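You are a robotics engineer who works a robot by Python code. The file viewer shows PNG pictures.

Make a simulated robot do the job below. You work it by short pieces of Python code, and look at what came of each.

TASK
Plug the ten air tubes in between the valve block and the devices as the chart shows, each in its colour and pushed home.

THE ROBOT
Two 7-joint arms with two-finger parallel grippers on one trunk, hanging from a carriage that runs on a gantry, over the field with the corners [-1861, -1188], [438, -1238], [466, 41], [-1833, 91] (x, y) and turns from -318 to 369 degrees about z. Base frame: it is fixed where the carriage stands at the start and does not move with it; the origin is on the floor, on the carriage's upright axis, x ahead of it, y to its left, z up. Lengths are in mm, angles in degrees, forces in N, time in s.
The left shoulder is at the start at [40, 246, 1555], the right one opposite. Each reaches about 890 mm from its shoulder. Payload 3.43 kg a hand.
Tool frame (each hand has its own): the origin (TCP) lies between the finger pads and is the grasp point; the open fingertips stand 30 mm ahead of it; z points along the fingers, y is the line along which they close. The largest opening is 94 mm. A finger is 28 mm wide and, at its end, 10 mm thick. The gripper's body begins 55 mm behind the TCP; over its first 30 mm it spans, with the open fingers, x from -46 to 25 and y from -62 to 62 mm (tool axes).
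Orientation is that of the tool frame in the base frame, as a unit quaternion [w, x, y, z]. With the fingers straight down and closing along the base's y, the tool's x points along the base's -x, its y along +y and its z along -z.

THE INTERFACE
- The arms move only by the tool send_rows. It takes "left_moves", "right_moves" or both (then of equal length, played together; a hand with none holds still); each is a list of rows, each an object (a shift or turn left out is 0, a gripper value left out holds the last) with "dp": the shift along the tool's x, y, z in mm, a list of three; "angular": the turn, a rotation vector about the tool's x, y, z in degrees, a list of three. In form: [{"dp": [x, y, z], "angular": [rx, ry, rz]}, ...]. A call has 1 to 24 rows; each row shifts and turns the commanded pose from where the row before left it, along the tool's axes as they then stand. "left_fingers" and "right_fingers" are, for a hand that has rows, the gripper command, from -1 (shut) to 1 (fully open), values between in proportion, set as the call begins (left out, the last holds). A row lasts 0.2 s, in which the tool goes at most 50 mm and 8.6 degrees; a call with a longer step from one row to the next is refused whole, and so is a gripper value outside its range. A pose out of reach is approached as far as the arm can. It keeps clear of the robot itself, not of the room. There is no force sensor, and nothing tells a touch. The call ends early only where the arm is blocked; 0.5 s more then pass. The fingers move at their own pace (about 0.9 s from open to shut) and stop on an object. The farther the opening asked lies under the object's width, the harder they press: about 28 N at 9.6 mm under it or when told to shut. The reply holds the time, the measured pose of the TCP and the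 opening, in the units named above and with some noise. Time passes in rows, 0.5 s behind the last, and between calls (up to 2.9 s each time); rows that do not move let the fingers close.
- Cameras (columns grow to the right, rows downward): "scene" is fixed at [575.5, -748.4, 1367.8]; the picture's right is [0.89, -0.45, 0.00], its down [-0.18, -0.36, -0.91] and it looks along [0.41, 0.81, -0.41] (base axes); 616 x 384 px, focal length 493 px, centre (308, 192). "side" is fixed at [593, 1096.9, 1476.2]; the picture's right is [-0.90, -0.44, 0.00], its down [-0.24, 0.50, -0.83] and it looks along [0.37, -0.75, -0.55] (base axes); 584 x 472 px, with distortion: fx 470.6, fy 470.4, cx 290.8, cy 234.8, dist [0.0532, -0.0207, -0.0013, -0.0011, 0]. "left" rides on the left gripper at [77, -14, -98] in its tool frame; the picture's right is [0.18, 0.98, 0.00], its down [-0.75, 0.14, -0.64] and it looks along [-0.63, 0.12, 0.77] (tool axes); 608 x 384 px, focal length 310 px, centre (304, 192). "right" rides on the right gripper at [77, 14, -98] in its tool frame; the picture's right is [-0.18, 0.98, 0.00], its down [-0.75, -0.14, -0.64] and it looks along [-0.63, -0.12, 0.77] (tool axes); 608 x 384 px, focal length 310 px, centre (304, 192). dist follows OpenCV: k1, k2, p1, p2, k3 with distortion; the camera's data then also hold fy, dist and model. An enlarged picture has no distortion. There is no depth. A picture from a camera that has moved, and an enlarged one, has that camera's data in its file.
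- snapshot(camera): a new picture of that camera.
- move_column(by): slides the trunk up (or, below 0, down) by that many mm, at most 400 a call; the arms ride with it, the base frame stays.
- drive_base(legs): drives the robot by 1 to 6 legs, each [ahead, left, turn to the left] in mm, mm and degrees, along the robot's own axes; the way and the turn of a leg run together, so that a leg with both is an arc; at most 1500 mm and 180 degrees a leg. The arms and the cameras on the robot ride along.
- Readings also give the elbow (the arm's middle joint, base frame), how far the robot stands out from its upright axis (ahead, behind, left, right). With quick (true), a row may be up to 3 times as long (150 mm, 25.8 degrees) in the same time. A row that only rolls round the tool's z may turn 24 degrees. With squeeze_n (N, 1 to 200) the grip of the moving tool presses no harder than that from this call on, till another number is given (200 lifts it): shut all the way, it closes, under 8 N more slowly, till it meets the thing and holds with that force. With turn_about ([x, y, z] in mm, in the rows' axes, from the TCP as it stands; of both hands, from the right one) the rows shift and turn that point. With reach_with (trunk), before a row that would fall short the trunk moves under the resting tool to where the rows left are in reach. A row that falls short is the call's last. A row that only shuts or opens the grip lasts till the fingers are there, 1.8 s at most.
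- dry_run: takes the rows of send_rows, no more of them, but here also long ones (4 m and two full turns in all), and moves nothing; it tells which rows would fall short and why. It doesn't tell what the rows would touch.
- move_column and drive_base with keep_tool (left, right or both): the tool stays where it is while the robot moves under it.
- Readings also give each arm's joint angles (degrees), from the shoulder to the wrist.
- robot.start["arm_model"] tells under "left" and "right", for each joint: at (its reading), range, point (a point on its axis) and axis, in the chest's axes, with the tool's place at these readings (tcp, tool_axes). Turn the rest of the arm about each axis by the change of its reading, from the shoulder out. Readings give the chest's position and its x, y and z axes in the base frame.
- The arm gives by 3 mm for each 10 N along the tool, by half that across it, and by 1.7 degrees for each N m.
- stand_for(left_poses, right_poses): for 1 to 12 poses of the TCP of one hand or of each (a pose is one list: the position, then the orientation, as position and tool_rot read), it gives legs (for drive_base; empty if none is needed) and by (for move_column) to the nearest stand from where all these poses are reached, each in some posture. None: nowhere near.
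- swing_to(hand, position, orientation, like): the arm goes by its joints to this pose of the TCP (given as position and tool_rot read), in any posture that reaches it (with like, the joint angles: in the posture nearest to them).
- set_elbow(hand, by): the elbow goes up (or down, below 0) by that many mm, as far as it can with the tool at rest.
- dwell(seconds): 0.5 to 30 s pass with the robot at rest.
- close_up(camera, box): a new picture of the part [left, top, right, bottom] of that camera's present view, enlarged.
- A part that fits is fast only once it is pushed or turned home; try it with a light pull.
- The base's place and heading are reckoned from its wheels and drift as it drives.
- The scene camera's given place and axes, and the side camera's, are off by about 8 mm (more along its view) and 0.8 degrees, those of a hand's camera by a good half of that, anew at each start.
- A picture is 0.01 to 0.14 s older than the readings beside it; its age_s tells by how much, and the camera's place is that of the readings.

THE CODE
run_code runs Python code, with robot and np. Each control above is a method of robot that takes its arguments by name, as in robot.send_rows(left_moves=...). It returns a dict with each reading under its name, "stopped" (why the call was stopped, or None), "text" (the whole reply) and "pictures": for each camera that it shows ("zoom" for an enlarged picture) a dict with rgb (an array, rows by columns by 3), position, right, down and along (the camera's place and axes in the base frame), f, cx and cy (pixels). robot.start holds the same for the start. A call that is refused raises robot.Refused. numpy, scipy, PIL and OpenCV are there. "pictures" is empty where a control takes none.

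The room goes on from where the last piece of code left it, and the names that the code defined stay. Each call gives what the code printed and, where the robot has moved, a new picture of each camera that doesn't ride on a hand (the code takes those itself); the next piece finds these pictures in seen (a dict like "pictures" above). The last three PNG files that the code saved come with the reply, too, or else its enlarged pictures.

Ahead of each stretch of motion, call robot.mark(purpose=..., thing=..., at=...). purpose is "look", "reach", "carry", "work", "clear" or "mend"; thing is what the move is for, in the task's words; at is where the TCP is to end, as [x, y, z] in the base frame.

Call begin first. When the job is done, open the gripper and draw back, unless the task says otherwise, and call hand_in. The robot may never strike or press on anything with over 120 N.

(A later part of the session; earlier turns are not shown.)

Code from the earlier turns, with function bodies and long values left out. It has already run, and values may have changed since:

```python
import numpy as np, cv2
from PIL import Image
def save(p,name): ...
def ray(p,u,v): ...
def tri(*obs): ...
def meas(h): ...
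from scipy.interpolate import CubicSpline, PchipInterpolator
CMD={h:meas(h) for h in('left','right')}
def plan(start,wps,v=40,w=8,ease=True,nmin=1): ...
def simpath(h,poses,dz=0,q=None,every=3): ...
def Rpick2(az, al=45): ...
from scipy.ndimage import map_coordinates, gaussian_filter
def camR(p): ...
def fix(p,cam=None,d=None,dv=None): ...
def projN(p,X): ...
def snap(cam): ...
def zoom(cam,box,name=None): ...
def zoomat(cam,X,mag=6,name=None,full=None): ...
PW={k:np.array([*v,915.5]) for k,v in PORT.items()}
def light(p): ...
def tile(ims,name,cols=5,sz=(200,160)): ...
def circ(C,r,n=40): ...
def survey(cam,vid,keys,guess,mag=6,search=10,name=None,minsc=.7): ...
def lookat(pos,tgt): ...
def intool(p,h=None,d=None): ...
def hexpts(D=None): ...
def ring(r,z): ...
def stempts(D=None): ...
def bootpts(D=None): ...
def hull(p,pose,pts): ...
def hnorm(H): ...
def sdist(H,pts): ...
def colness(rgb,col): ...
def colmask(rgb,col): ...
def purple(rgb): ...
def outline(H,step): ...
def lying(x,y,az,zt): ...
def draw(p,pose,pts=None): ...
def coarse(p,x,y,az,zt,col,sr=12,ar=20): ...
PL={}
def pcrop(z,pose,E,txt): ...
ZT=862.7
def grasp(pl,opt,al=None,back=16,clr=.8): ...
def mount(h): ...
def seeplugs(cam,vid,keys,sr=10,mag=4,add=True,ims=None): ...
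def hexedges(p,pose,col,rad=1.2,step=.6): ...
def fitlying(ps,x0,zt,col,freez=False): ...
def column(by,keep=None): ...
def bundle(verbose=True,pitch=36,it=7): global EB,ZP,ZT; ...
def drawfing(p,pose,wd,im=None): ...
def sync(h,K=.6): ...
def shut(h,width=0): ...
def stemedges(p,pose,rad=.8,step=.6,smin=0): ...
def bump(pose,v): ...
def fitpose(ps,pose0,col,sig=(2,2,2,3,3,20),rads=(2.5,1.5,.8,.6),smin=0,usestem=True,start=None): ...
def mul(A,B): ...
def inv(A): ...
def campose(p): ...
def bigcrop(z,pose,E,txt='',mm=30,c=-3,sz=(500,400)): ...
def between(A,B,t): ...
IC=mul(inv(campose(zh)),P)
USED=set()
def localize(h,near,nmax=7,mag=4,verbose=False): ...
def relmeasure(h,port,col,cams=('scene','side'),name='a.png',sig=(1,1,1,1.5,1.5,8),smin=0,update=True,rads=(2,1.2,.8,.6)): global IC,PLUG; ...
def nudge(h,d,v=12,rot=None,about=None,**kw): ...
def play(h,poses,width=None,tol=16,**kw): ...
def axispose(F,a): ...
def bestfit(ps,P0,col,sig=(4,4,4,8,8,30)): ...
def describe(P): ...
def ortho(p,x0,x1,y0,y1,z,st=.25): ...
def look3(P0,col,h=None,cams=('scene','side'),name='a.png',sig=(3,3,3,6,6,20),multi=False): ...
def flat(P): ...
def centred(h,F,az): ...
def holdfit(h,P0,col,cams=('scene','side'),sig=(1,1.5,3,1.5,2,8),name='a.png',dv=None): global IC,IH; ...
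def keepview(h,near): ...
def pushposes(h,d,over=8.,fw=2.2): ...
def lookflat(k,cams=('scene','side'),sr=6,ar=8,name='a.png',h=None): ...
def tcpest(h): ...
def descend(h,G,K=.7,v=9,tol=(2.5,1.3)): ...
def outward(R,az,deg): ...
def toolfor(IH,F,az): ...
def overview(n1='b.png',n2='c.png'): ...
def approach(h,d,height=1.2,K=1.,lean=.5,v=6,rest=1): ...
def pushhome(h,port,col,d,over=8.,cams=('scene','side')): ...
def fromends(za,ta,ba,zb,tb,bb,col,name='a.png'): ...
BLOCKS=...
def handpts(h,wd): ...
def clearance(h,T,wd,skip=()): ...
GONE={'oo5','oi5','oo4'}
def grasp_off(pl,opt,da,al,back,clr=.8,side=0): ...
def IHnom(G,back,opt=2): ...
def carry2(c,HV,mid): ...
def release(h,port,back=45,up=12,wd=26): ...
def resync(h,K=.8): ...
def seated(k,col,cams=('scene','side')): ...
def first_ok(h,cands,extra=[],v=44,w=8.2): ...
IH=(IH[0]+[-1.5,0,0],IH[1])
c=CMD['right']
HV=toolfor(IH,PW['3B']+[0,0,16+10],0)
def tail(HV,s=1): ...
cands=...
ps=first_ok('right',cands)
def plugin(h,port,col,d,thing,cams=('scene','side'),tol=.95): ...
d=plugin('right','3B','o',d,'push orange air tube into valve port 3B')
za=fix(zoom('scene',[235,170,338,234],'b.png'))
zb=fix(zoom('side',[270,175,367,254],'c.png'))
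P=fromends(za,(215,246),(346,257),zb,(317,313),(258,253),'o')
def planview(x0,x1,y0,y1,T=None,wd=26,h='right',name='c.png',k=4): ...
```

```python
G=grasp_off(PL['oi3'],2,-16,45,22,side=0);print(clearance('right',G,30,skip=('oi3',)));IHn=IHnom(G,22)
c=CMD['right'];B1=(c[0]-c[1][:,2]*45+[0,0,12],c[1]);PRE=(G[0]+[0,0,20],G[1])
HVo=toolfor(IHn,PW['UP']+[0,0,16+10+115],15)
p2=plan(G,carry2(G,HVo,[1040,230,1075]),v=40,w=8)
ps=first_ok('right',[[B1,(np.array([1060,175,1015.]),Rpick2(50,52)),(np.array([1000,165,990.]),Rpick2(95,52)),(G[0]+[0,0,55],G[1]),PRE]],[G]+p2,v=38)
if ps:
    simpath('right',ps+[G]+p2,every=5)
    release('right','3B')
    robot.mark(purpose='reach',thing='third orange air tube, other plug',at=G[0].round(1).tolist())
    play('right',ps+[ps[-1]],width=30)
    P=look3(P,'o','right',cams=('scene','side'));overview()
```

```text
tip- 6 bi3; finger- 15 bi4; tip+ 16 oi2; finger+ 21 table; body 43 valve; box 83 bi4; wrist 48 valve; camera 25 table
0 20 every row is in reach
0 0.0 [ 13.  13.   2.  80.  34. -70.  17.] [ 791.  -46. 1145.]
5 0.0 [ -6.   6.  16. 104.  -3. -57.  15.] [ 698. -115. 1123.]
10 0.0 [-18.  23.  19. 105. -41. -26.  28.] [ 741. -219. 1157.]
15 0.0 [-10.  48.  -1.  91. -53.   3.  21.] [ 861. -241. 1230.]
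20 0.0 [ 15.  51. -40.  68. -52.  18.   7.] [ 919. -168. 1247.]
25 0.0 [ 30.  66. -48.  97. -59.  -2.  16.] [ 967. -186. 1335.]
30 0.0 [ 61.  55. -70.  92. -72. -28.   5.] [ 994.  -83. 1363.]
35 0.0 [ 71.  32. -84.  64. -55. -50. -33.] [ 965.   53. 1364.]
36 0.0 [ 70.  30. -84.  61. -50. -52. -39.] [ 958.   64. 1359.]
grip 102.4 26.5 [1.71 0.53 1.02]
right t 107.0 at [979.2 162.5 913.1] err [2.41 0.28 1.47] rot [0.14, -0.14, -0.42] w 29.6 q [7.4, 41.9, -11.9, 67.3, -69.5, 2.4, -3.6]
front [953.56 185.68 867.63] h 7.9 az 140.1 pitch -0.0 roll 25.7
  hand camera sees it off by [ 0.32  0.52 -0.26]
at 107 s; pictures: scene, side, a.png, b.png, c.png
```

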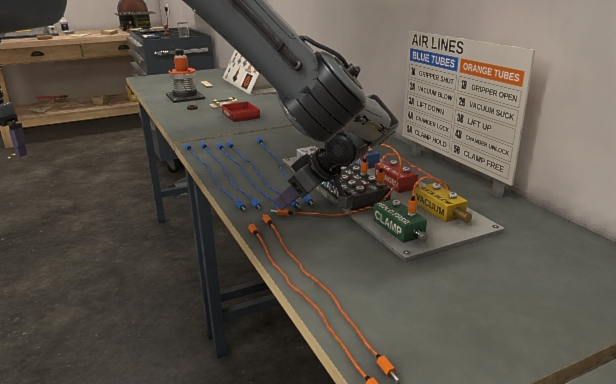

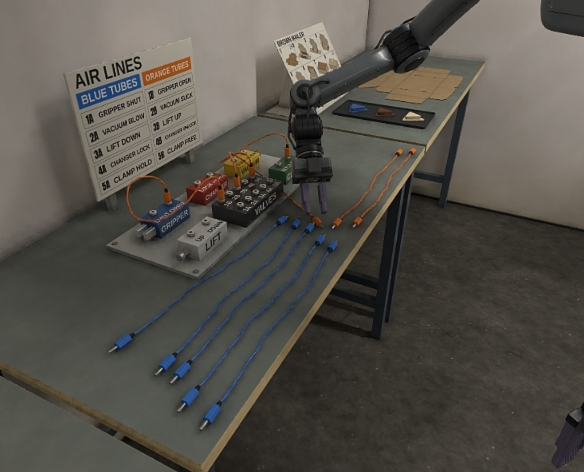

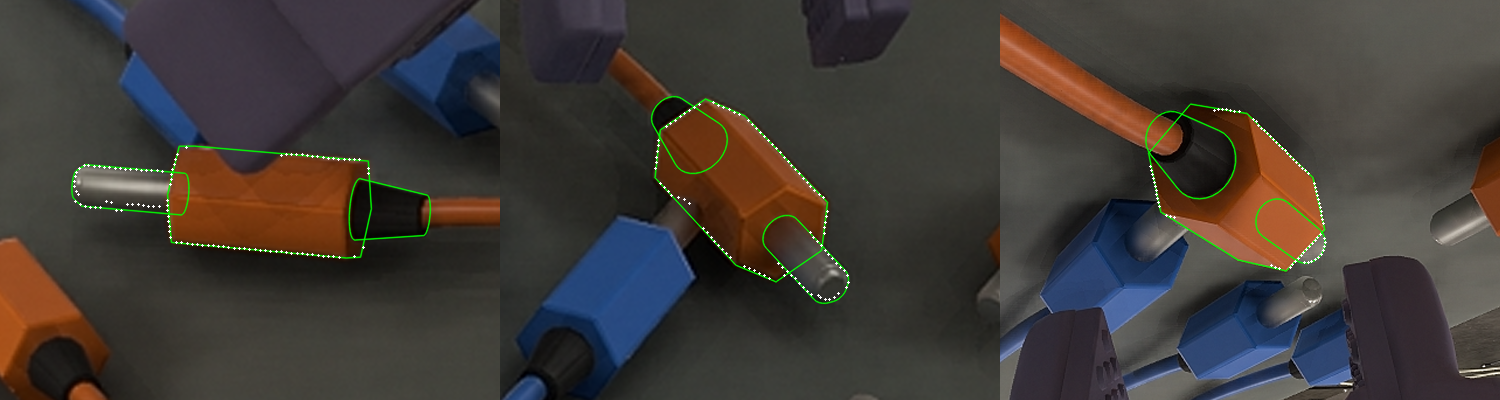

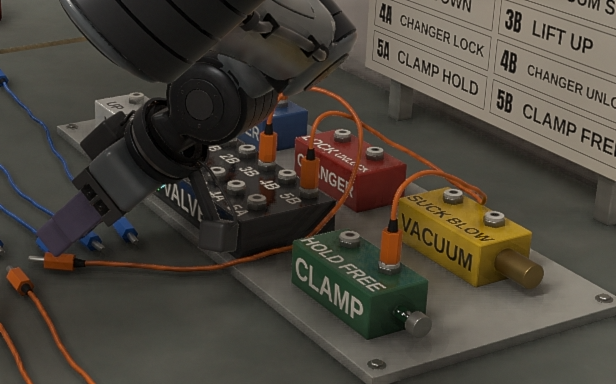

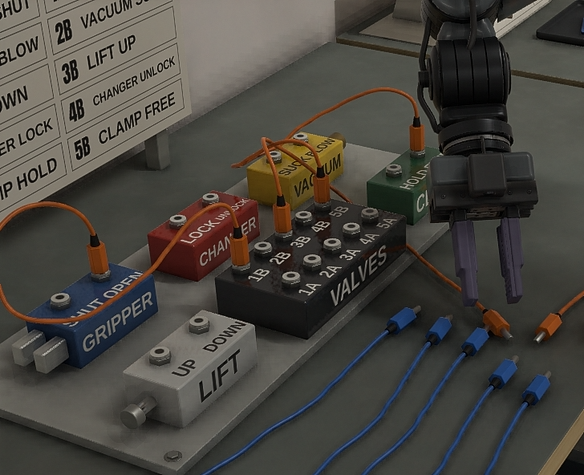

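```python
ok,e=descend('right',G,K=.6)
if ok:
    shut('right');GONE.add('oi3')
    P0=centred('right',mul(meas('right'),IHn)[0],PL['oi3'][2]-16);P0=bump((P0[0]+[0,0,1],P0[1]),[0,0,0,0,0,28])
    P=holdfit('right',P0,'o',cams=('scene','side'),sig=(1,2,3,3,2,10))
```

```text
right t 108.0 at [978.  162.5 891.5] err [ 1.21  0.28 -0.13] rot [0.23, -0.07, -0.31] w 29.6 q [9.2, 40.4, -14.3, 61.9, -68.2, 3.3, -7.2]
  off: along 0.2 side -1.0 up -0.3
grip 108.8 12.7 [1.31 0.38 0.27]
front [957.46 191.7  868.48] h 8.8 az 123.0 pitch 2.6 roll -22.5
  hand view off by [ -0.17   1.43   1.62  -1.34  -0.34 -10.67]
  in tool [-8.55  1.01 41.8 ] [-0.74 -0.01  0.68] -47.47860439868559
at 109 s; pictures: scene, side, a.png
```

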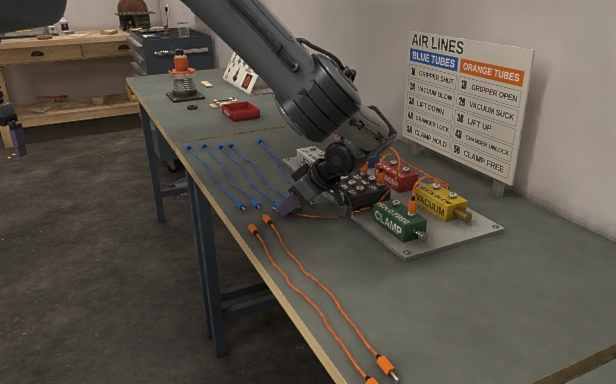

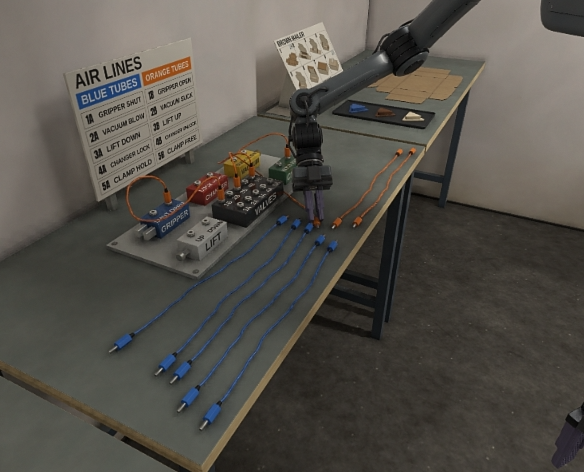

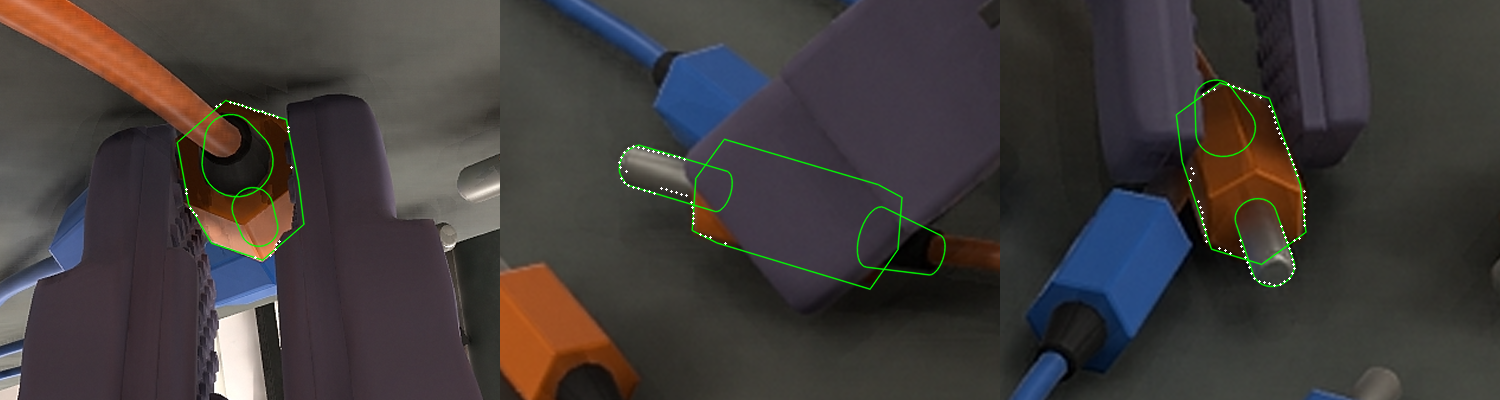

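```python
c=CMD['right'];HV=toolfor(IH,PW['UP']+[0,0,16+10],15);HVo=(HV[0]+[0,0,115],HV[1])
ps=first_ok('right',[[(c[0]+[0,0,50],c[1]),(np.array([1045,215,1080.]),between(c,HVo,.5)),HVo]],v=38)
if ps:
    robot.mark(purpose='carry',thing='orange air tube from 3B to LIFT UP',at=(HV[0]-[0,0,26]).round(1).tolist())
    k=11;play('right',ps[:k]);rest=ps[k:];zoom('scene',[260,50,500,230],'b.png');zoom('side',[130,70,350,248],'c.png');save(snap('right'),'a.png')
```

```text
0 16 every row is in reach
right t 111.5 at [1075.2  262.7 1085.9] err [-0.27 -0.11 -1.78] rot [-0.18, -0.16, 0.03] w 12.7 q [53.3, 50.8, -58.4, 90.1, -76.1, -41.5, -4.4]
at 112 s; pictures: scene, side, b.png, c.png, a.png
```

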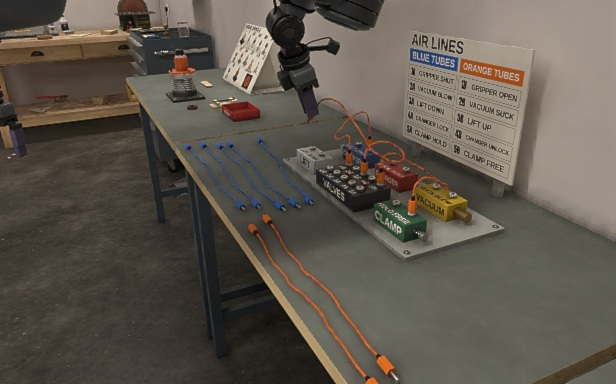

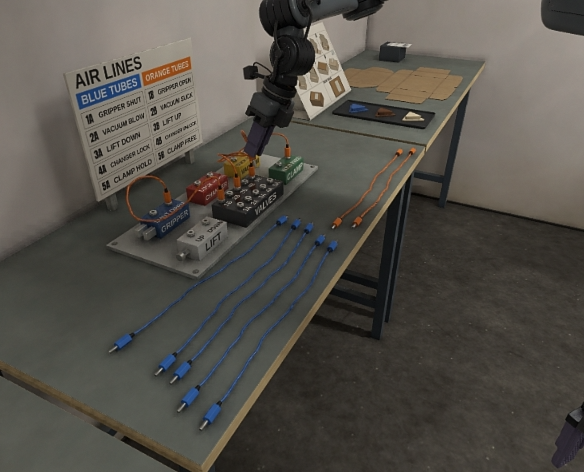

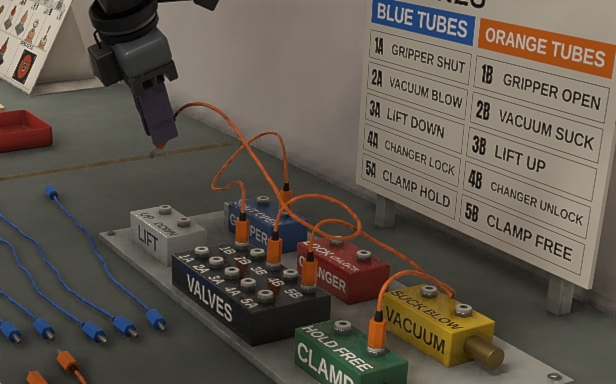

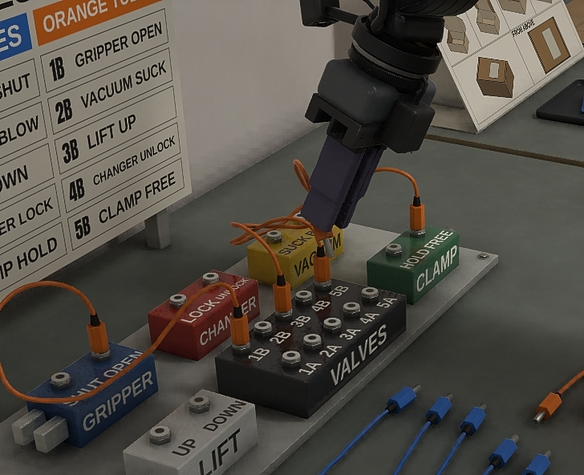

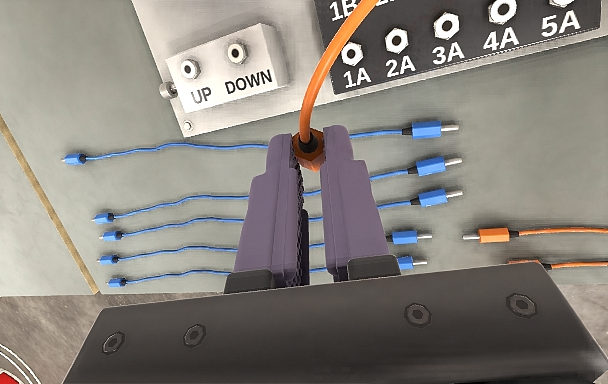

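```python
za=fix(zoom('scene',[335,110,437,190],'a.png'));zb=fix(zoom('side',[200,125,297,203],'b.png'))
```

```text
at 112 s; pictures: a.png, b.png
```

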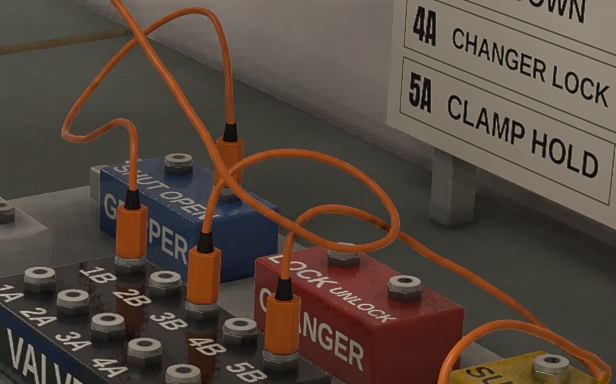

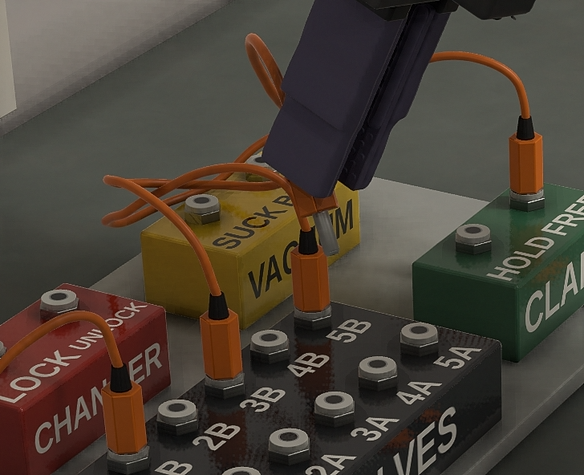

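```python
c=CMD['right'];M=(np.array([1115,335,1140.]),between(c,HVo,.7))
ps=first_ok('right',[[M,HVo]],v=30)
if ps:
    k=5;play('right',ps[:k]);rest=ps[k:];zoom('scene',[260,50,500,230],'b.png');zoom('side',[110,70,330,248],'c.png')
```

```text
0 8 every row is in reach
right t 113.0 at [1122.8  355.4 1134.1] err [-0.54 -1.89 -1.1 ] rot [0.0, 0.04, 0.06] w 12.7 q [67.6, 38.9, -72.8, 76.3, -66.7, -56.3, -26.9]
at 113 s; pictures: scene, side, b.png, c.png
```

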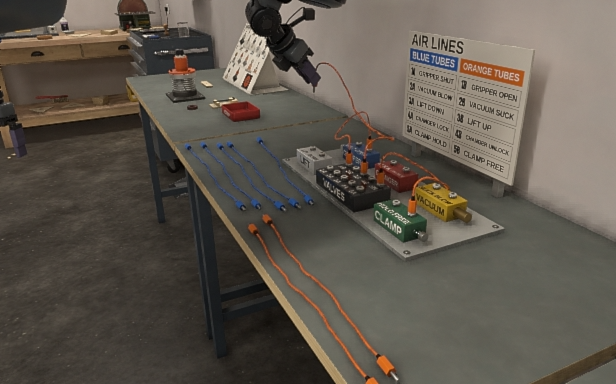

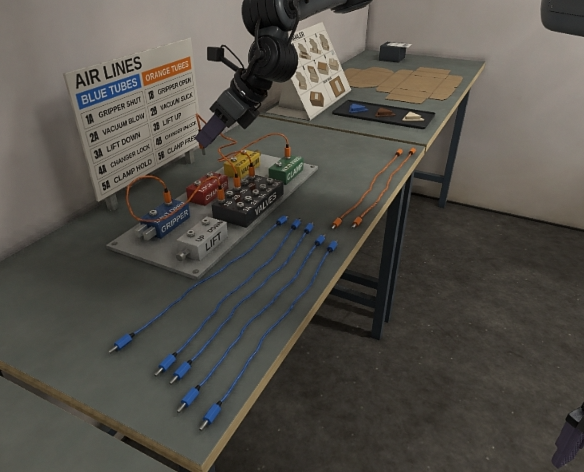

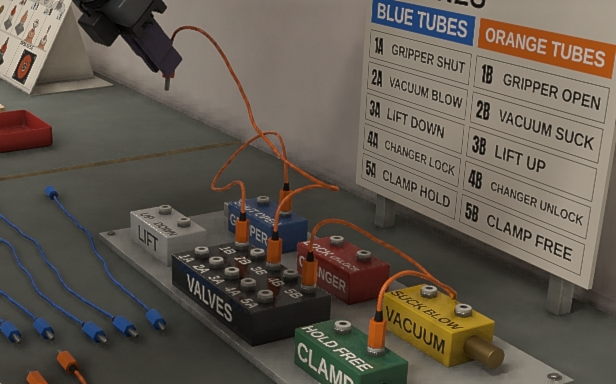

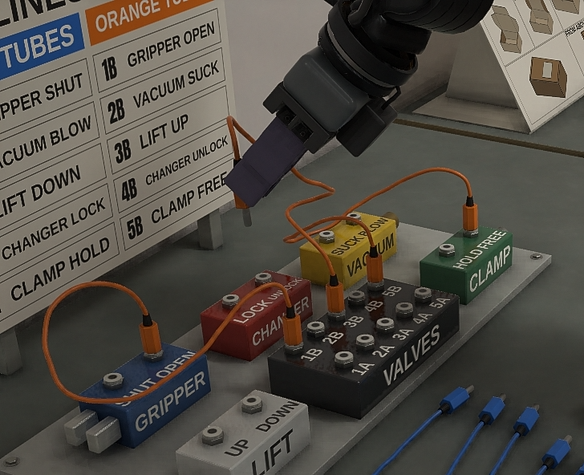

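```python
play('right',rest)
column(-110)
overview()
d=relmeasure('right','UP','o',sig=(2,2,2,3,3,10),rads=(3,1.5,.8,.6))
```

```text
right t 115.7 at [1139.8  406.8 1093.2] err [ 2.34 -0.6  -0.33] rot [-0.05, 0.17, -0.04] w 12.7 q [69.2, 30.6, -83.6, 62.0, -47.3, -54.7, -42.0]
column 117.6 [447.9, 34.7, 1351.0] {'left': array([0. , 1. , 1.4]), 'right': array([ 3.04, -1.  ,  0.77])} [68.9, 30.6, -83.2, 61.9, -47.1, -54.9, -42.5] [16.1, 5.9, 22.7, 80.6, -6.5, -97.8, -17.1]
  ports ['DOWN'] dv [-0.57  1.07  0.21] rms 0.04
  hand only: shift [-0.62 -0.06  0.86  1.36 -0.83  2.31] tip-port [ 2.17  1.32 13.74]
  all: shift [ 0.28 -0.63 -1.32  1.56 -0.06  2.49] [33, 37, 56] tip-port [ 0.94  0.86 15.9 ] lean [0.03 0.29]
at 118 s; pictures: scene, side, b.png, c.png, a.png
```

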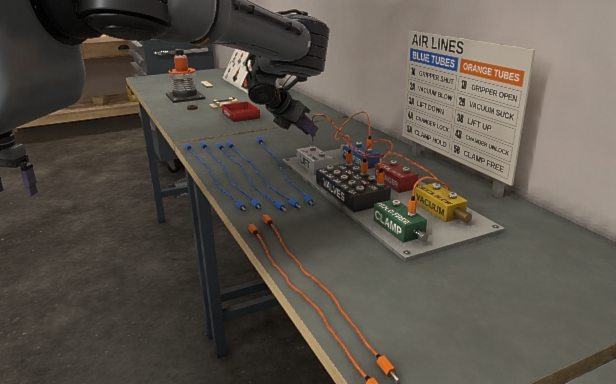

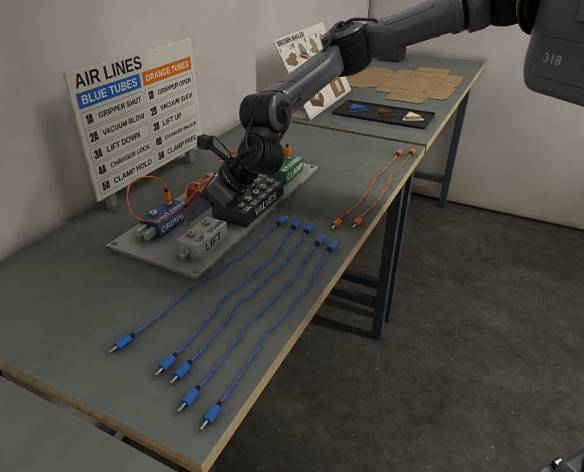

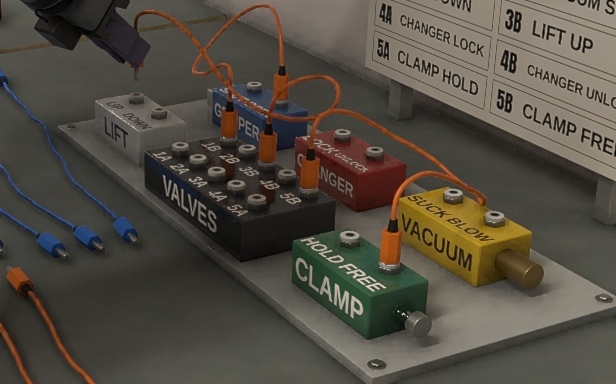

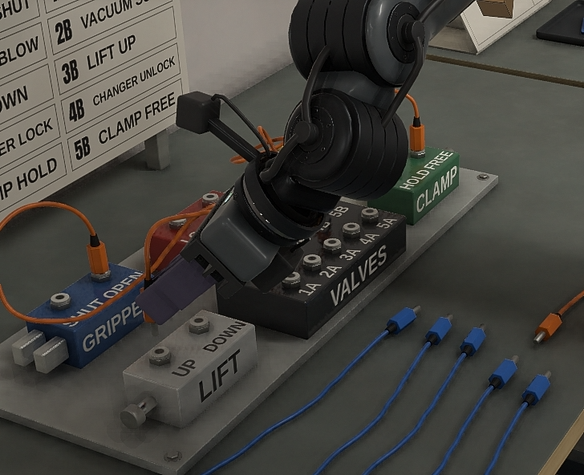

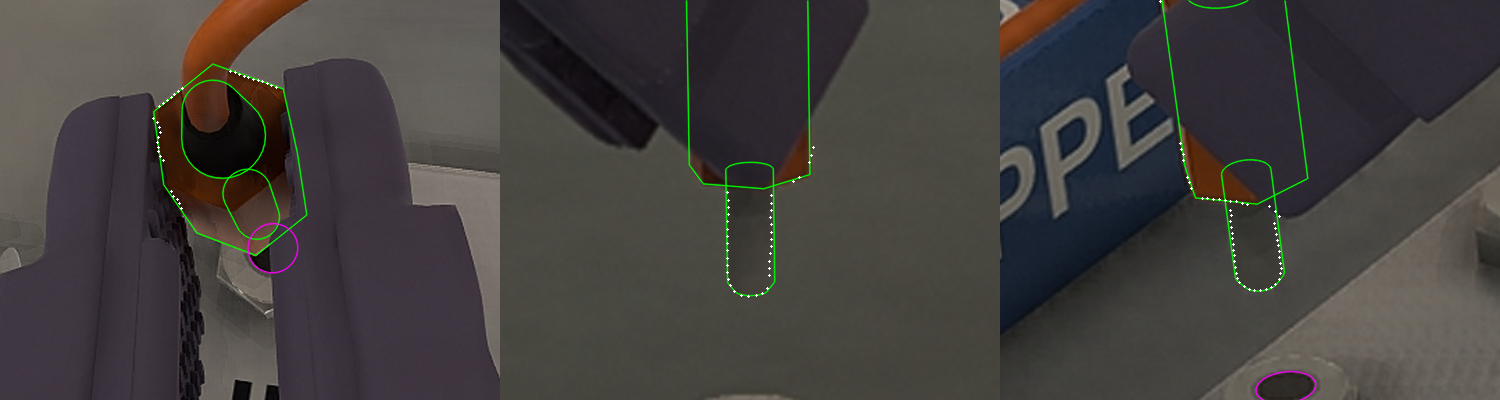

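```python
_rel=relmeasure
MODE={'fixed':False}
def relmeasure(h,port,col,cams=('scene','side'),name='a.png',sig=(1,1,1,1.5,1.5,8),smin=0,update=True,rads=(2,1.2,.8,.6)):
    global IC,PLUG
    dv,full,obs=localize(h,PW[port]);P0=mul(campose(fix(full,dv=dv)),IC)
    ps=[fix(zoomat(h,P0[0],3,full=full),dv=dv)]+[fix(zoomat(c,P0[0],6)) for c in cams]
    P,v,sd,E=fitpose(ps[:1],P0,col,sig=sig,smin=smin,rads=rads);tp=lambda P:P[0]+16*P[1][:,2]-PW[port];s='  hand %s'%tp(P)
    if cams:
        P,v,sd,E=fitpose(ps,P0,col,sig=sig,smin=smin,rads=rads)
        if len(cams)==2 and smin==0:
            Pf,vf,sdf,Ef=fitpose(ps[1:],P,col,sig=(1,1,1,.7,.7,2),rads=(1,.8,.6));s+=' fixed %s'%tp(Pf)
    d=tp(P);print(s,'all',d,'shift',v,[len(e) for e in E],'lean',np.degrees(P[1][:2,2]))
    if MODE['fixed'] and len(cams)==2 and smin==0: d=tp(Pf)
    ims=[]
    for z,e in zip(ps,E):
        im,q=bigcrop(z,P,e,c=4,mm=32);cv2.polylines(im,[((projN(q,circ(PW[port],3.7))-.5)*16).astype(np.int32)],True,(255,0,255),1,cv2.LINE_AA,4);ims.append(im)
    tile(ims,name,len(ims),(500,400))
    if update: IC=mul(inv(campose(ps[0])),P)
    PLUG=P
    return d
def plugin(h,port,col,d,thing,cams=('scene','side'),tol=1.0):
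    m=meas(h);robot.mark(purpose='work',thing=thing,at=(m[0]+[-d[0],-d[1],-d[2]-16]).round(1).tolist())
    for i in range(3):
        dd=d.copy()
        if i==0: dd[:2]-=np.sign(d[:2])*np.minimum(.25*np.abs(d[:2]),1.1)
        approach(h,dd,height=2.2 if i==0 else min(1.2,max(d[2],.5)),v=6,K=1 if i==0 else .95,lean=.5 if i==0 else 0)
        d=relmeasure(h,port,col,cams=cams)
        if np.hypot(d[0],d[1])<tol: break
    else: print('NOT ALIGNED');return d
    return pushhome(h,port,col,d,cams=cams)
MODE['fixed']=True
d=plugin('right','UP','o',d,'push orange air tube into LIFT UP')
```

```text
right t 118.9 at [1138.2  406.5  969.4] err [ 1.43 -0.38 -0.45] rot [0.11, 0.05, -0.05] w 12.7 q [68.2, 30.0, -84.5, 60.7, -44.7, -54.2, -43.1]
  ports ['DOWN'] dv [0.04 1.04 0.02] rms 0.03
  hand [0.45 0.43 0.59] fixed [-0.14  0.35  1.57] all [-0.15  0.26  1.67] shift [-0.16 -0.09  0.98  0.71  0.21  0.65] [32, 37, 58] lean [-0.28 -0.36]
right t 119.7 at [1138.   405.8  962.5] err [ 1.11 -0.77  1.21] rot [0.19, -0.09, 0.11] w 12.7 q [67.8, 29.7, -85.3, 60.2, -43.3, -54.0, -43.5]
  entered: asked 8.6 went 7.1
  ports ['DOWN'] dv [-0.03  1.05  0.05] rms 0.03
  hand [ 0.45 -0.18 -6.96] all [ 0.01 -0.47 -5.44] shift [-0.03 -0.21 -0.12  0.48 -0.17  0.33] [32, 7, 25] lean [-0.16 -0.79]
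right t 121.0 at [1139.7  407.7  951. ] err [2.81 1.13 8.27] rot [0.51, -0.67, -0.16] w 12.7 q [67.1, 29.0, -86.7, 58.8, -40.6, -53.8, -44.1]
  ports ['DOWN'] dv [-0.25  0.3   0.11] rms 0.01
  hand [  0.24   0.62 -17.17] all [ -0.    -0.2  -16.29] shift [ 0.61 -0.58 -0.84  1.06  1.01 -0.08] [34, 4, 18] lean [-0.79 -0.81]
right t 121.8 at [1140.2  407.5  951.3] err [ 3.31  0.93 -1.63] rot [0.4, -0.07, 0.2] w 12.7 q [67.3, 29.3, -86.4, 59.0, -41.1, -53.0, -44.3]
  ports ['DOWN'] dv [-0.1   0.07  0.04] rms 0.00
  hand [  0.15   0.57 -16.95] all [ -0.05  -0.25 -16.23] shift [ 0.63 -0.56 -0.79  1.11  1.02 -0.16] [30, 4, 20] lean [-1.48 -0.84]
HOME UP
at 122 s; pictures: scene, side, a.png
```

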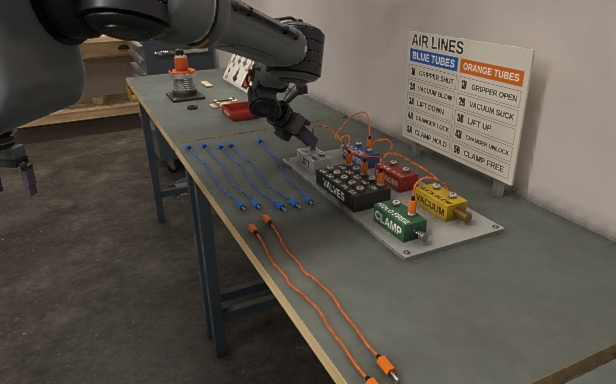

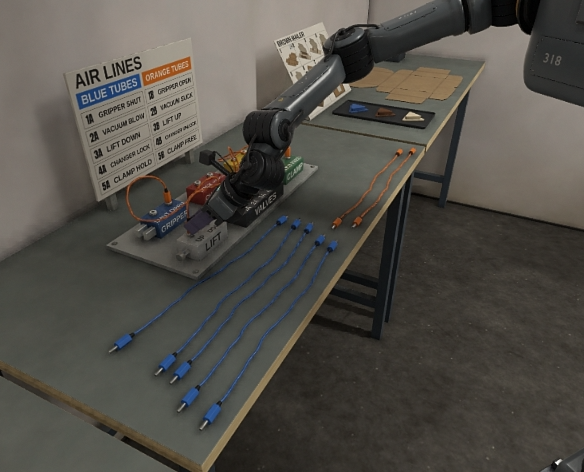

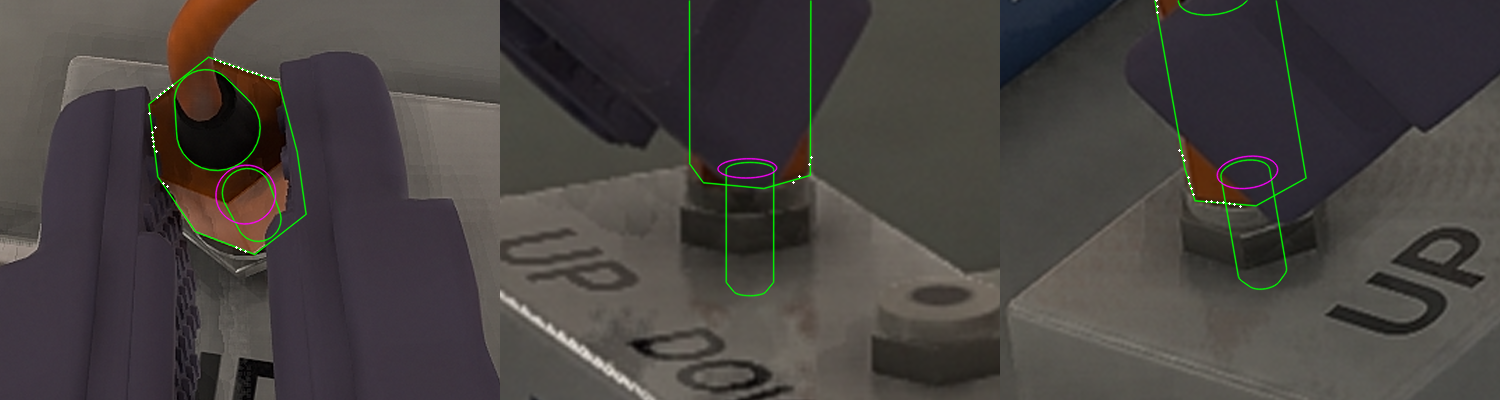

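```python
B=release('right','LIFT UP',back=40,up=5)
play('right',plan(CMD['right'],[B],v=25))
G=grasp(PL['oo1'],1,al=60,back=16,clr=.8)
robot.mark(purpose='reach',thing='fourth orange air tube, outer plug',at=G[0].round(1).tolist())
column(140);resync('right')
tile(sum([seated(k,'o') for k in('3B','UP')],[]),'a.png',4,(300,300))
za=fix(zoom('scene',[295,100,475,212],'b.png'));zb=fix(zoom('side',[115,110,305,264],'c.png'))
```

```text
grip 122.8 25.9 [ 4.01 -1.77 -0.73]
right t 124.0 at [1112.2  398.8  986. ] err [ 3.78 -0.21  1.01] rot [0.1, 0.05, -0.3] w 25.9 q [66.9, 32.0, -80.1, 68.6, -52.3, -59.8, -37.7]
column 126.3 [448.2, 34.3, 1488.8] {'left': array([ 1. , -0.3,  0.4]), 'right': array([ 2.68,  1.19, -0.39])} [67.4, 31.8, -80.6, 68.6, -52.9, -59.6, -36.8] [16.1, 5.9, 22.8, 80.9, -6.8, -98.0, -16.8]
3B face above collar 0.01 (sd 0.13) xy [ 0.11 -0.07] lean [-1.59  0.14]
UP face above collar -0.03 (sd 0.13) xy [ 0.15 -0.07] lean [-1.16 -0.46]
at 126 s; pictures: scene, side, a.png, b.png, c.png
```

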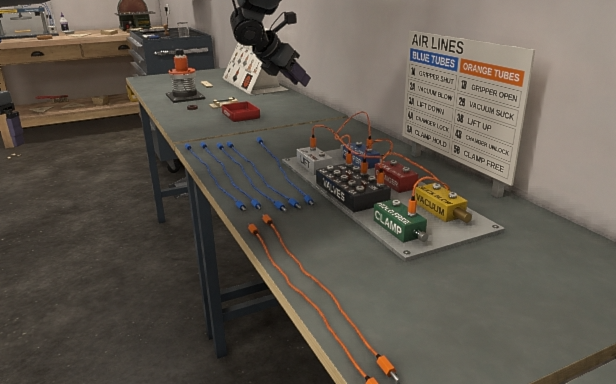

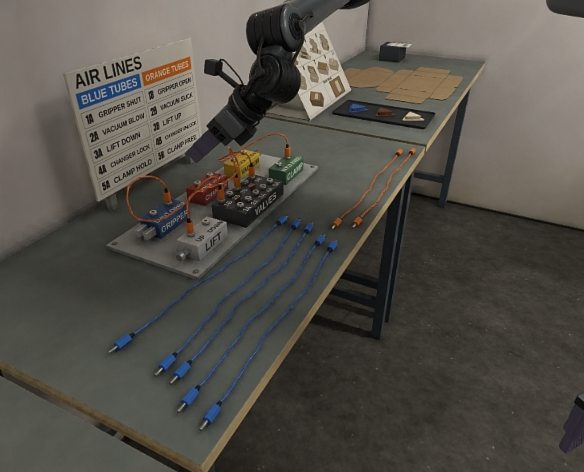

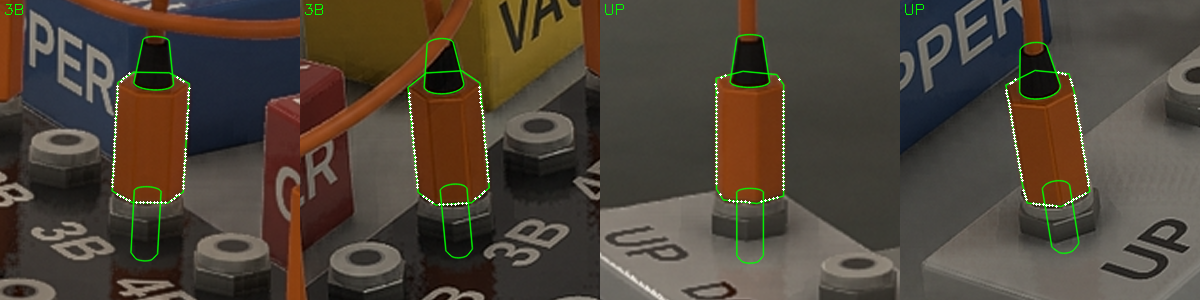

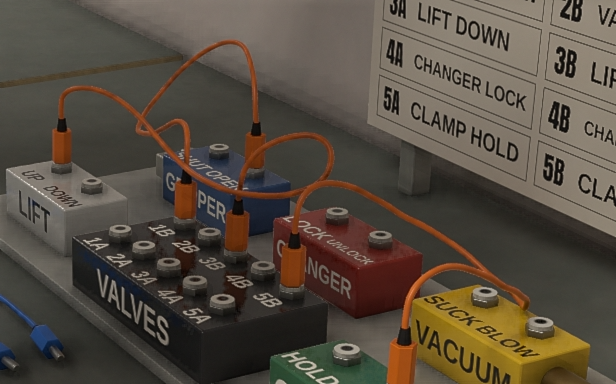

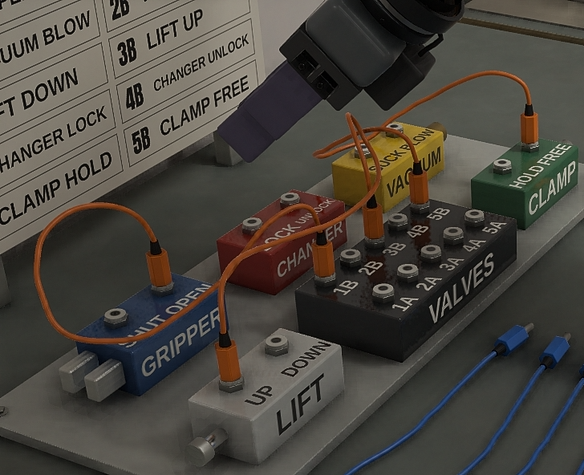

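```python
def dens(pts,step=2.):
    pts=np.array(pts,float);s=np.r_[0,np.cumsum(np.linalg.norm(np.diff(pts,axis=0),axis=1))];return CubicSpline(s,pts)(np.arange(0,s[-1],step))
def trace(za,A,zb,B):
    A,B=dens(A),dens(B);da=np.array([ray(za,*a)[1] for a in A]);db=np.array([ray(zb,*b)[1] for b in B]);oa,ob=za['position'],zb['position']
    n=np.cross(da[:,None],db[None]);C=np.abs(n@(ob-oa))/np.linalg.norm(n,axis=2)+.15
    D=np.full(C.shape,1e9);D[0,0]=0;Pv=np.zeros(C.shape,int)
    for i in range(len(A)):
        for j in range(len(B)):
            if i or j:
                o=[D[i-1,j-1]+.4*C[i,j] if i and j else 1e9,D[i-1,j] if i else 1e9,D[i,j-1] if j else 1e9];k=int(np.argmin(o));D[i,j]=o[k]+C[i,j];Pv[i,j]=k
    i,j=len(A)-1,len(B)-1;X=[]
    while i or j:
        X.append(tri((za,*A[i]),(zb,*B[j]))[0]);k=Pv[i,j];i,j=i-(k!=2),j-(k!=1)
    X=gaussian_filter(np.array(X[::-1]),(3,0),mode='nearest');s=np.r_[0,np.cumsum(np.linalg.norm(np.diff(X,axis=0),axis=1))]
    return np.c_[[np.interp(np.arange(0,s[-1],4),s,X[:,k]) for k in range(3)]].T
TUBES={}
TUBES['3B']=trace(za,[(238,200),(244,170),(265,145),(300,134),(328,146),(327,170),(300,191),(260,197),(220,189),(180,163),(150,128),(120,100),(90,87),(66,93),(61,119)],zb,[(372,195),(367,165),(356,140),(350,116),(358,124),(372,150),(377,180),(362,203),(330,224),(290,240),(250,252),(228,270),(221,298),(225,333)])
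TUBES['1B']=trace(za,[(186,163),(187,132),(175,121),(155,131),(138,122),(158,90),(190,58),(225,41),(248,55),(256,90),(256,122)],zb,[(322,232),(315,212),(298,205),(270,222),(240,255),(205,292),(160,322),(105,341),(58,325),(38,280),(45,225),(85,204),(130,212),(154,241)])
TUBES['5B']=trace(za,[(294,234),(299,200),(318,184),(355,186),(400,212),(450,248),(500,283),(527,303),(505,285),(470,269),(435,270),(412,290),(405,330)],zb,[(419,162),(412,138),(395,128),(365,131),(335,148),(317,155),(345,143),(400,112),(450,88),(490,74),(517,80),(528,102)])
def tubeplan(name='c.png',extra=None):
    k=2.6;x1,y1=1420,520;im=np.full((int(400*k),int(640*k),3),255,np.uint8);f=lambda X:(int((y1-X[1])*k),int((x1-X[0])*k))
    for nm,(x0,xx,y0,yy,z) in BLOCKS.items(): cv2.rectangle(im,f((xx,yy)),f((x0,y0)),(170,170,170),1)
    for nm,X in PW.items(): cv2.circle(im,f(X),int(8*k),(0,0,0),-1 if nm in USED else 1);cv2.putText(im,nm,(f(X)[0]-12,f(X)[1]+36),0,.45,(0,0,0))
    for nm,X in TUBES.items():
        cl=(255,120,0) if nm[-1]=='B' else(0,80,255);cv2.polylines(im,[np.array([f(x) for x in X])],False,cl,5)
        for x in X[5::9]: cv2.putText(im,'%d'%(x[2]-ZP),(f(x)[0]+5,f(x)[1]-4),0,.45,(200,0,0))
    Image.fromarray(im).save(name)
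tubeplan();print({k:len(v)*4 for k,v in TUBES.items()})
```

```text
{'3B': 436, '1B': 448, '5B': 476}
at 126 s; pictures: c.png
```

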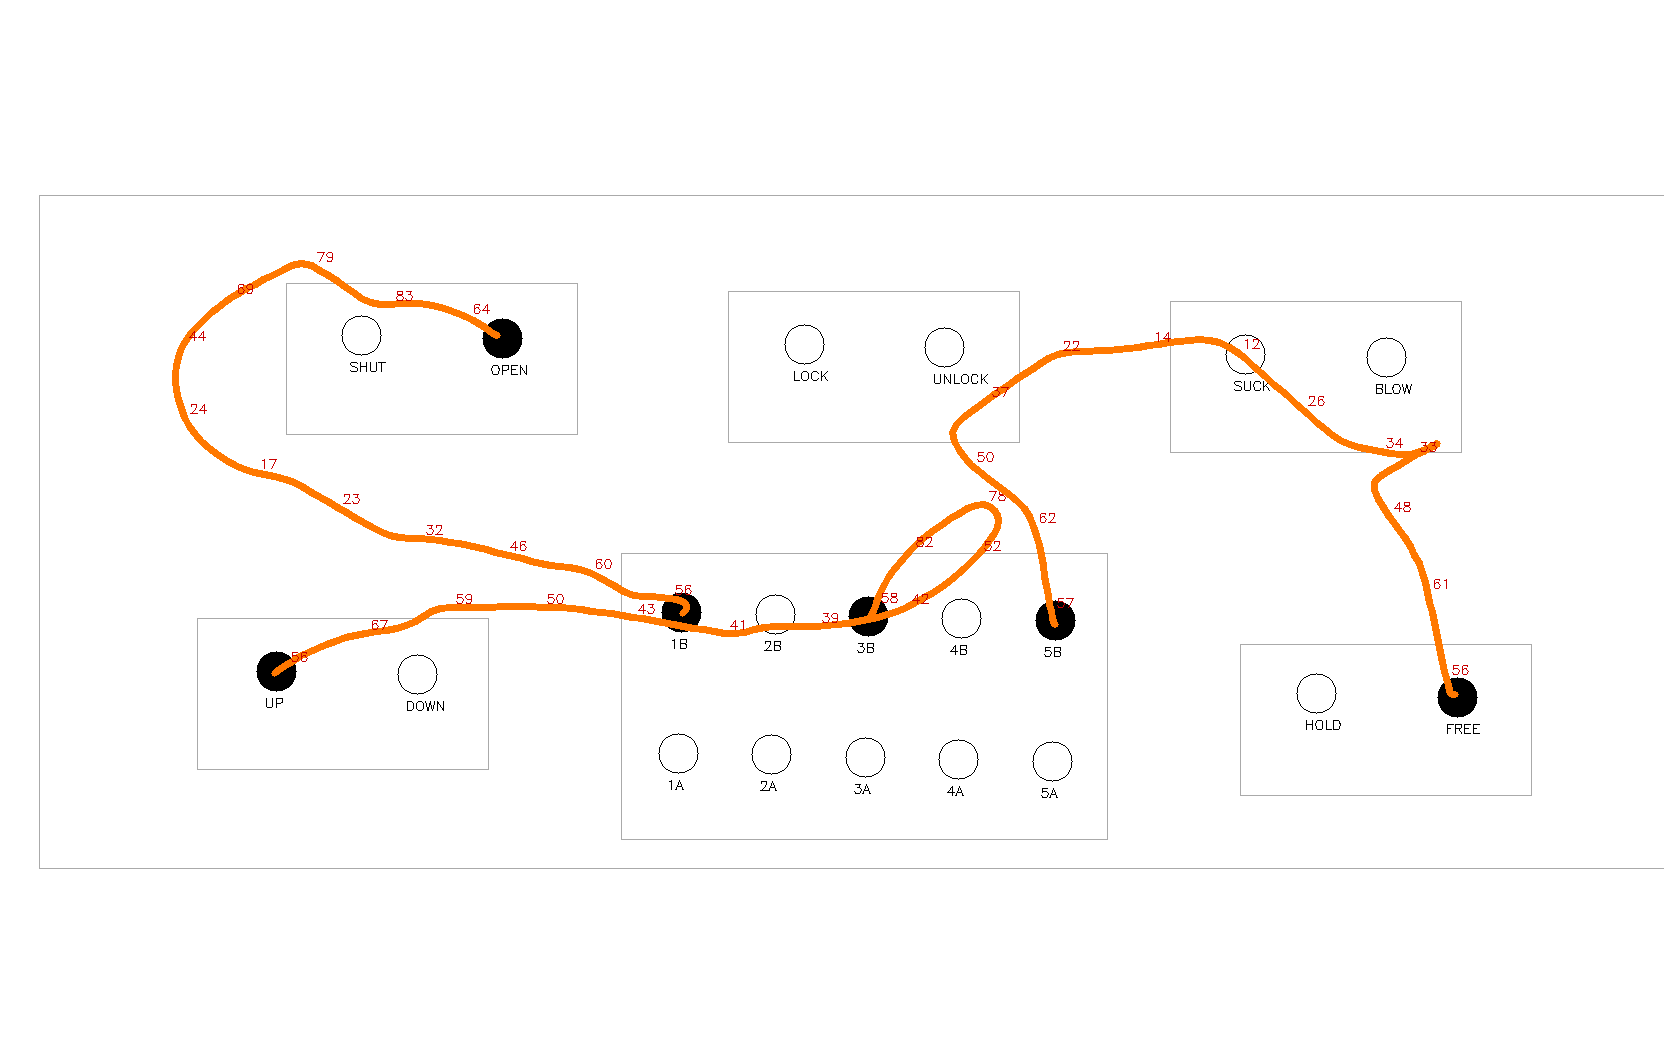

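```python
lookflat('oo1',cams=('side',));lookflat('oo2')
G=grasp(PL['oo1'],1,al=60,back=16,clr=.8);PRE=(G[0]+[0,0,18],G[1]);c=CMD['right']
print(clearance('right',G,26,skip=('oo1',)))
cands=[[(np.array([x,30,1060.]),between(c,G,t)),(np.array([x2,-240,980.]),between(c,G,t2)),(G[0]+[3,6,45],G[1]),PRE] for x,x2,t,t2 in[(1020,930,.35,.8),(1050,960,.3,.7),(1090,990,.25,.6)]]
ps=first_ok('right',cands,[G])
if ps:
    play('right',ps+[ps[-1]]);save(snap('right'),'b.png')
    z=fix(zoomat('right',lying(*PL['oo1'],ZT)[0],3));x,s=coarse(z,*PL['oo1'],ZT,'o',sr=6,ar=8);x,E,rs=fitlying([z],x,ZT,'o');print(x,x[:3]-PL['oo1'],rs,s)
    tile([bigcrop(z,lying(*x),E[0],c=-10,mm=36)[0]],'a.png',1,(500,400))
```

```text
side [ 859.65 -362.6   -91.85] 0.81
oo1 [ 859.67 -362.61  -92.2   859.71] moved [ 0.02 -0.01 -0.35] 0.16
  scene [ 894.93 -335.81  -92.64] 0.91
  side [ 894.93 -335.81  -92.64] 0.78
oo2 [ 894.99 -335.75  -92.64  859.6 ] moved [ 0.06  0.06 -0.  ] 0.24
tip- 4 oo2; finger- 1 oo2; tip+ 39 oo2; finger+ 15 table; body 34 table; box 16 table; wrist 52 table; camera 135 oo2
0 20 every row is in reach
right t 131.7 at [ 859.9 -329.2  904.5] err [-1.11 -1.55 -1.14] rot [-0.28, -0.17, -0.04] w 25.9 q [-45.8, 31.1, 2.1, 90.6, 4.5, -98.6, -30.2]
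[ 860.5  -363.97  -91.98  859.71] [ 0.83 -1.36  0.22] 0.2176203108552775 0.87272096
at 132 s; pictures: scene, side, b.png, a.png
```

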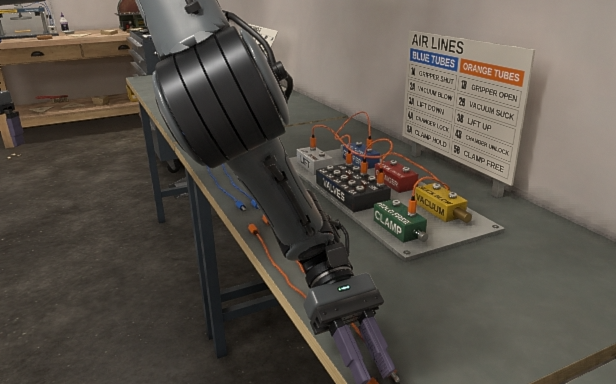

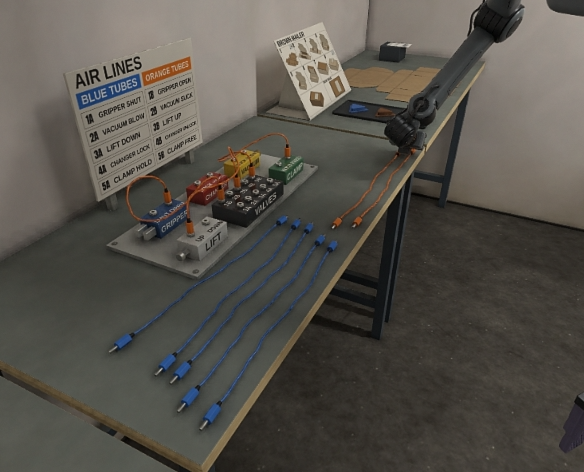

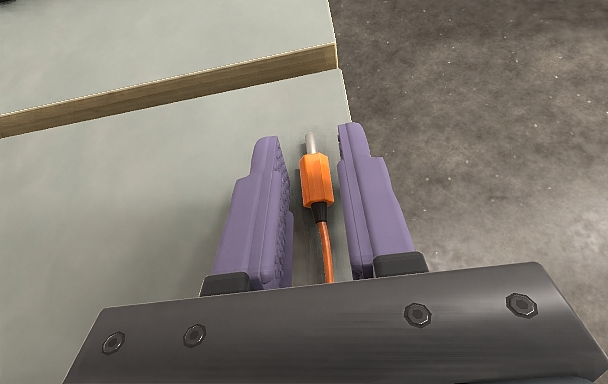

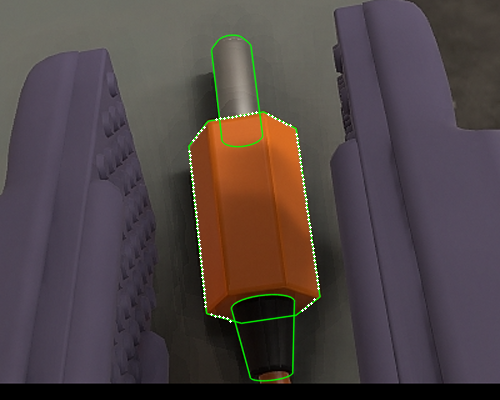

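```python
G=(G[0]+[-1.2,-.5,0],G[1])
ok,e=descend('right',G,K=.6)
if ok:
    shut('right');GONE.add('oo1')
    P=holdfit('right',centred('right',lying(*PL['oo1'],ZT)[0],PL['oo1'][2]),'o',cams=(),sig=(.3,1.5,2,1.5,.3,5))
```

```text
right t 132.5 at [ 860.2 -327.4  888. ] err [0.39 0.75 0.36] rot [-0.27, -0.03, -0.12] w 25.9 q [-43.1, 30.9, 0.0, 86.6, 4.3, -96.9, -29.4]
  off: along -1.4 side 0.1 up -0.1
grip 133.2 14.9 [-0.81  1.55 -0.54]
front [ 857.75 -362.9   866.66] h 6.9 az -92.3 pitch -0.0 roll 0.6
  hand view off by [ 0.14  0.02 -0.08  0.01 -0.03  0.2 ]
  in tool [ 0.26 -0.1  41.68] [0.5  0.   0.87] 29.729828537459838
at 133 s; pictures: scene, side, a.png
```

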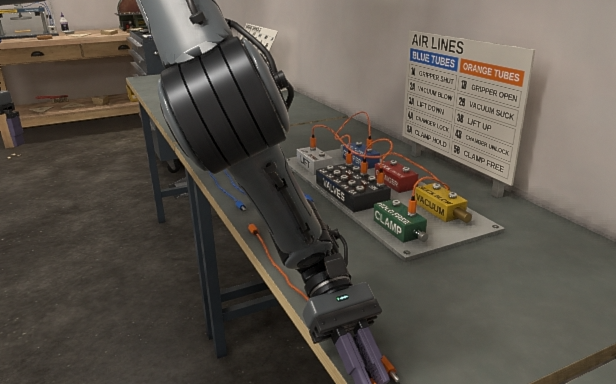

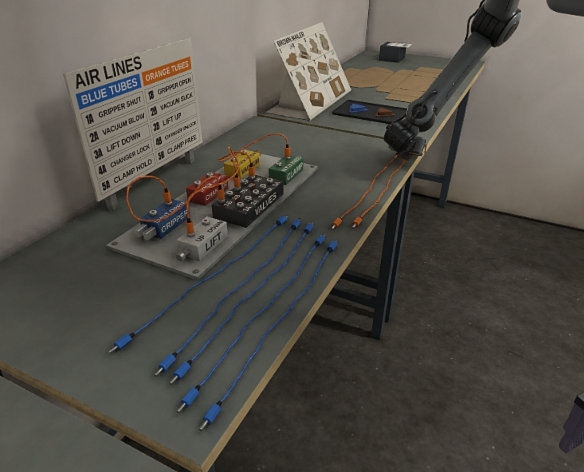

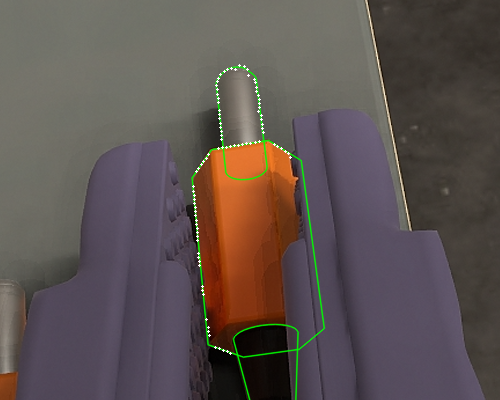

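```python
c=CMD['right'];HV=toolfor(IH,PW['4B']+[-22,0,16+10],0)
cands=[[(c[0]+[6,10,35],c[1]),(np.array([x1,-215,995.]),outward(between(c,HV,.5),-10,dl)),(np.array([1050,-90,1035.]),outward(between(c,HV,.9),0,dl/2)),(np.array([1105,50,1045.]),HV[1]),(HV[0]+[-8,-8,45],HV[1]),(HV[0]+[0,0,14],HV[1]),HV] for x1,dl in[(950,10),(950,20),(975,20)]]
ps=first_ok('right',cands)
if ps:
    robot.mark(purpose='carry',thing='orange air tube to valve port 4B',at=(HV[0]+[22,0,-26]).round(1).tolist())
    play('right',ps+[ps[-1]]*2);zoom('scene',[235,110,475,260],'b.png');zoom('side',[180,100,400,278],'c.png')
    d=relmeasure('right','4B','o',sig=(2,2,2,2,2,8),rads=(3,1.5,.8,.6))
```

```text
0 22 every row is in reach
right t 138.9 at [1141.5  151.4  984.2] err [1.98 1.26 3.9 ] rot [0.06, -0.18, 0.23] w 14.9 q [10.9, 3.4, 13.5, 81.0, 40.3, -62.3, -1.8]
  ports ['4A', '3A', '5A', '2B', '2A', 'HOLD', 'SUCK'] dv [ 0.07 -0.43 -0.15] rms 0.35
  hand [-20.7    1.71  12.75] fixed [-20.83   1.54  12.71] all [-20.84   1.71  12.81] shift [-0.25 -0.21  0.15 -0.09  1.27  0.1 ] [72, 47, 43] lean [-0.83  0.12]
at 139 s; pictures: scene, side, b.png, c.png, a.png
```

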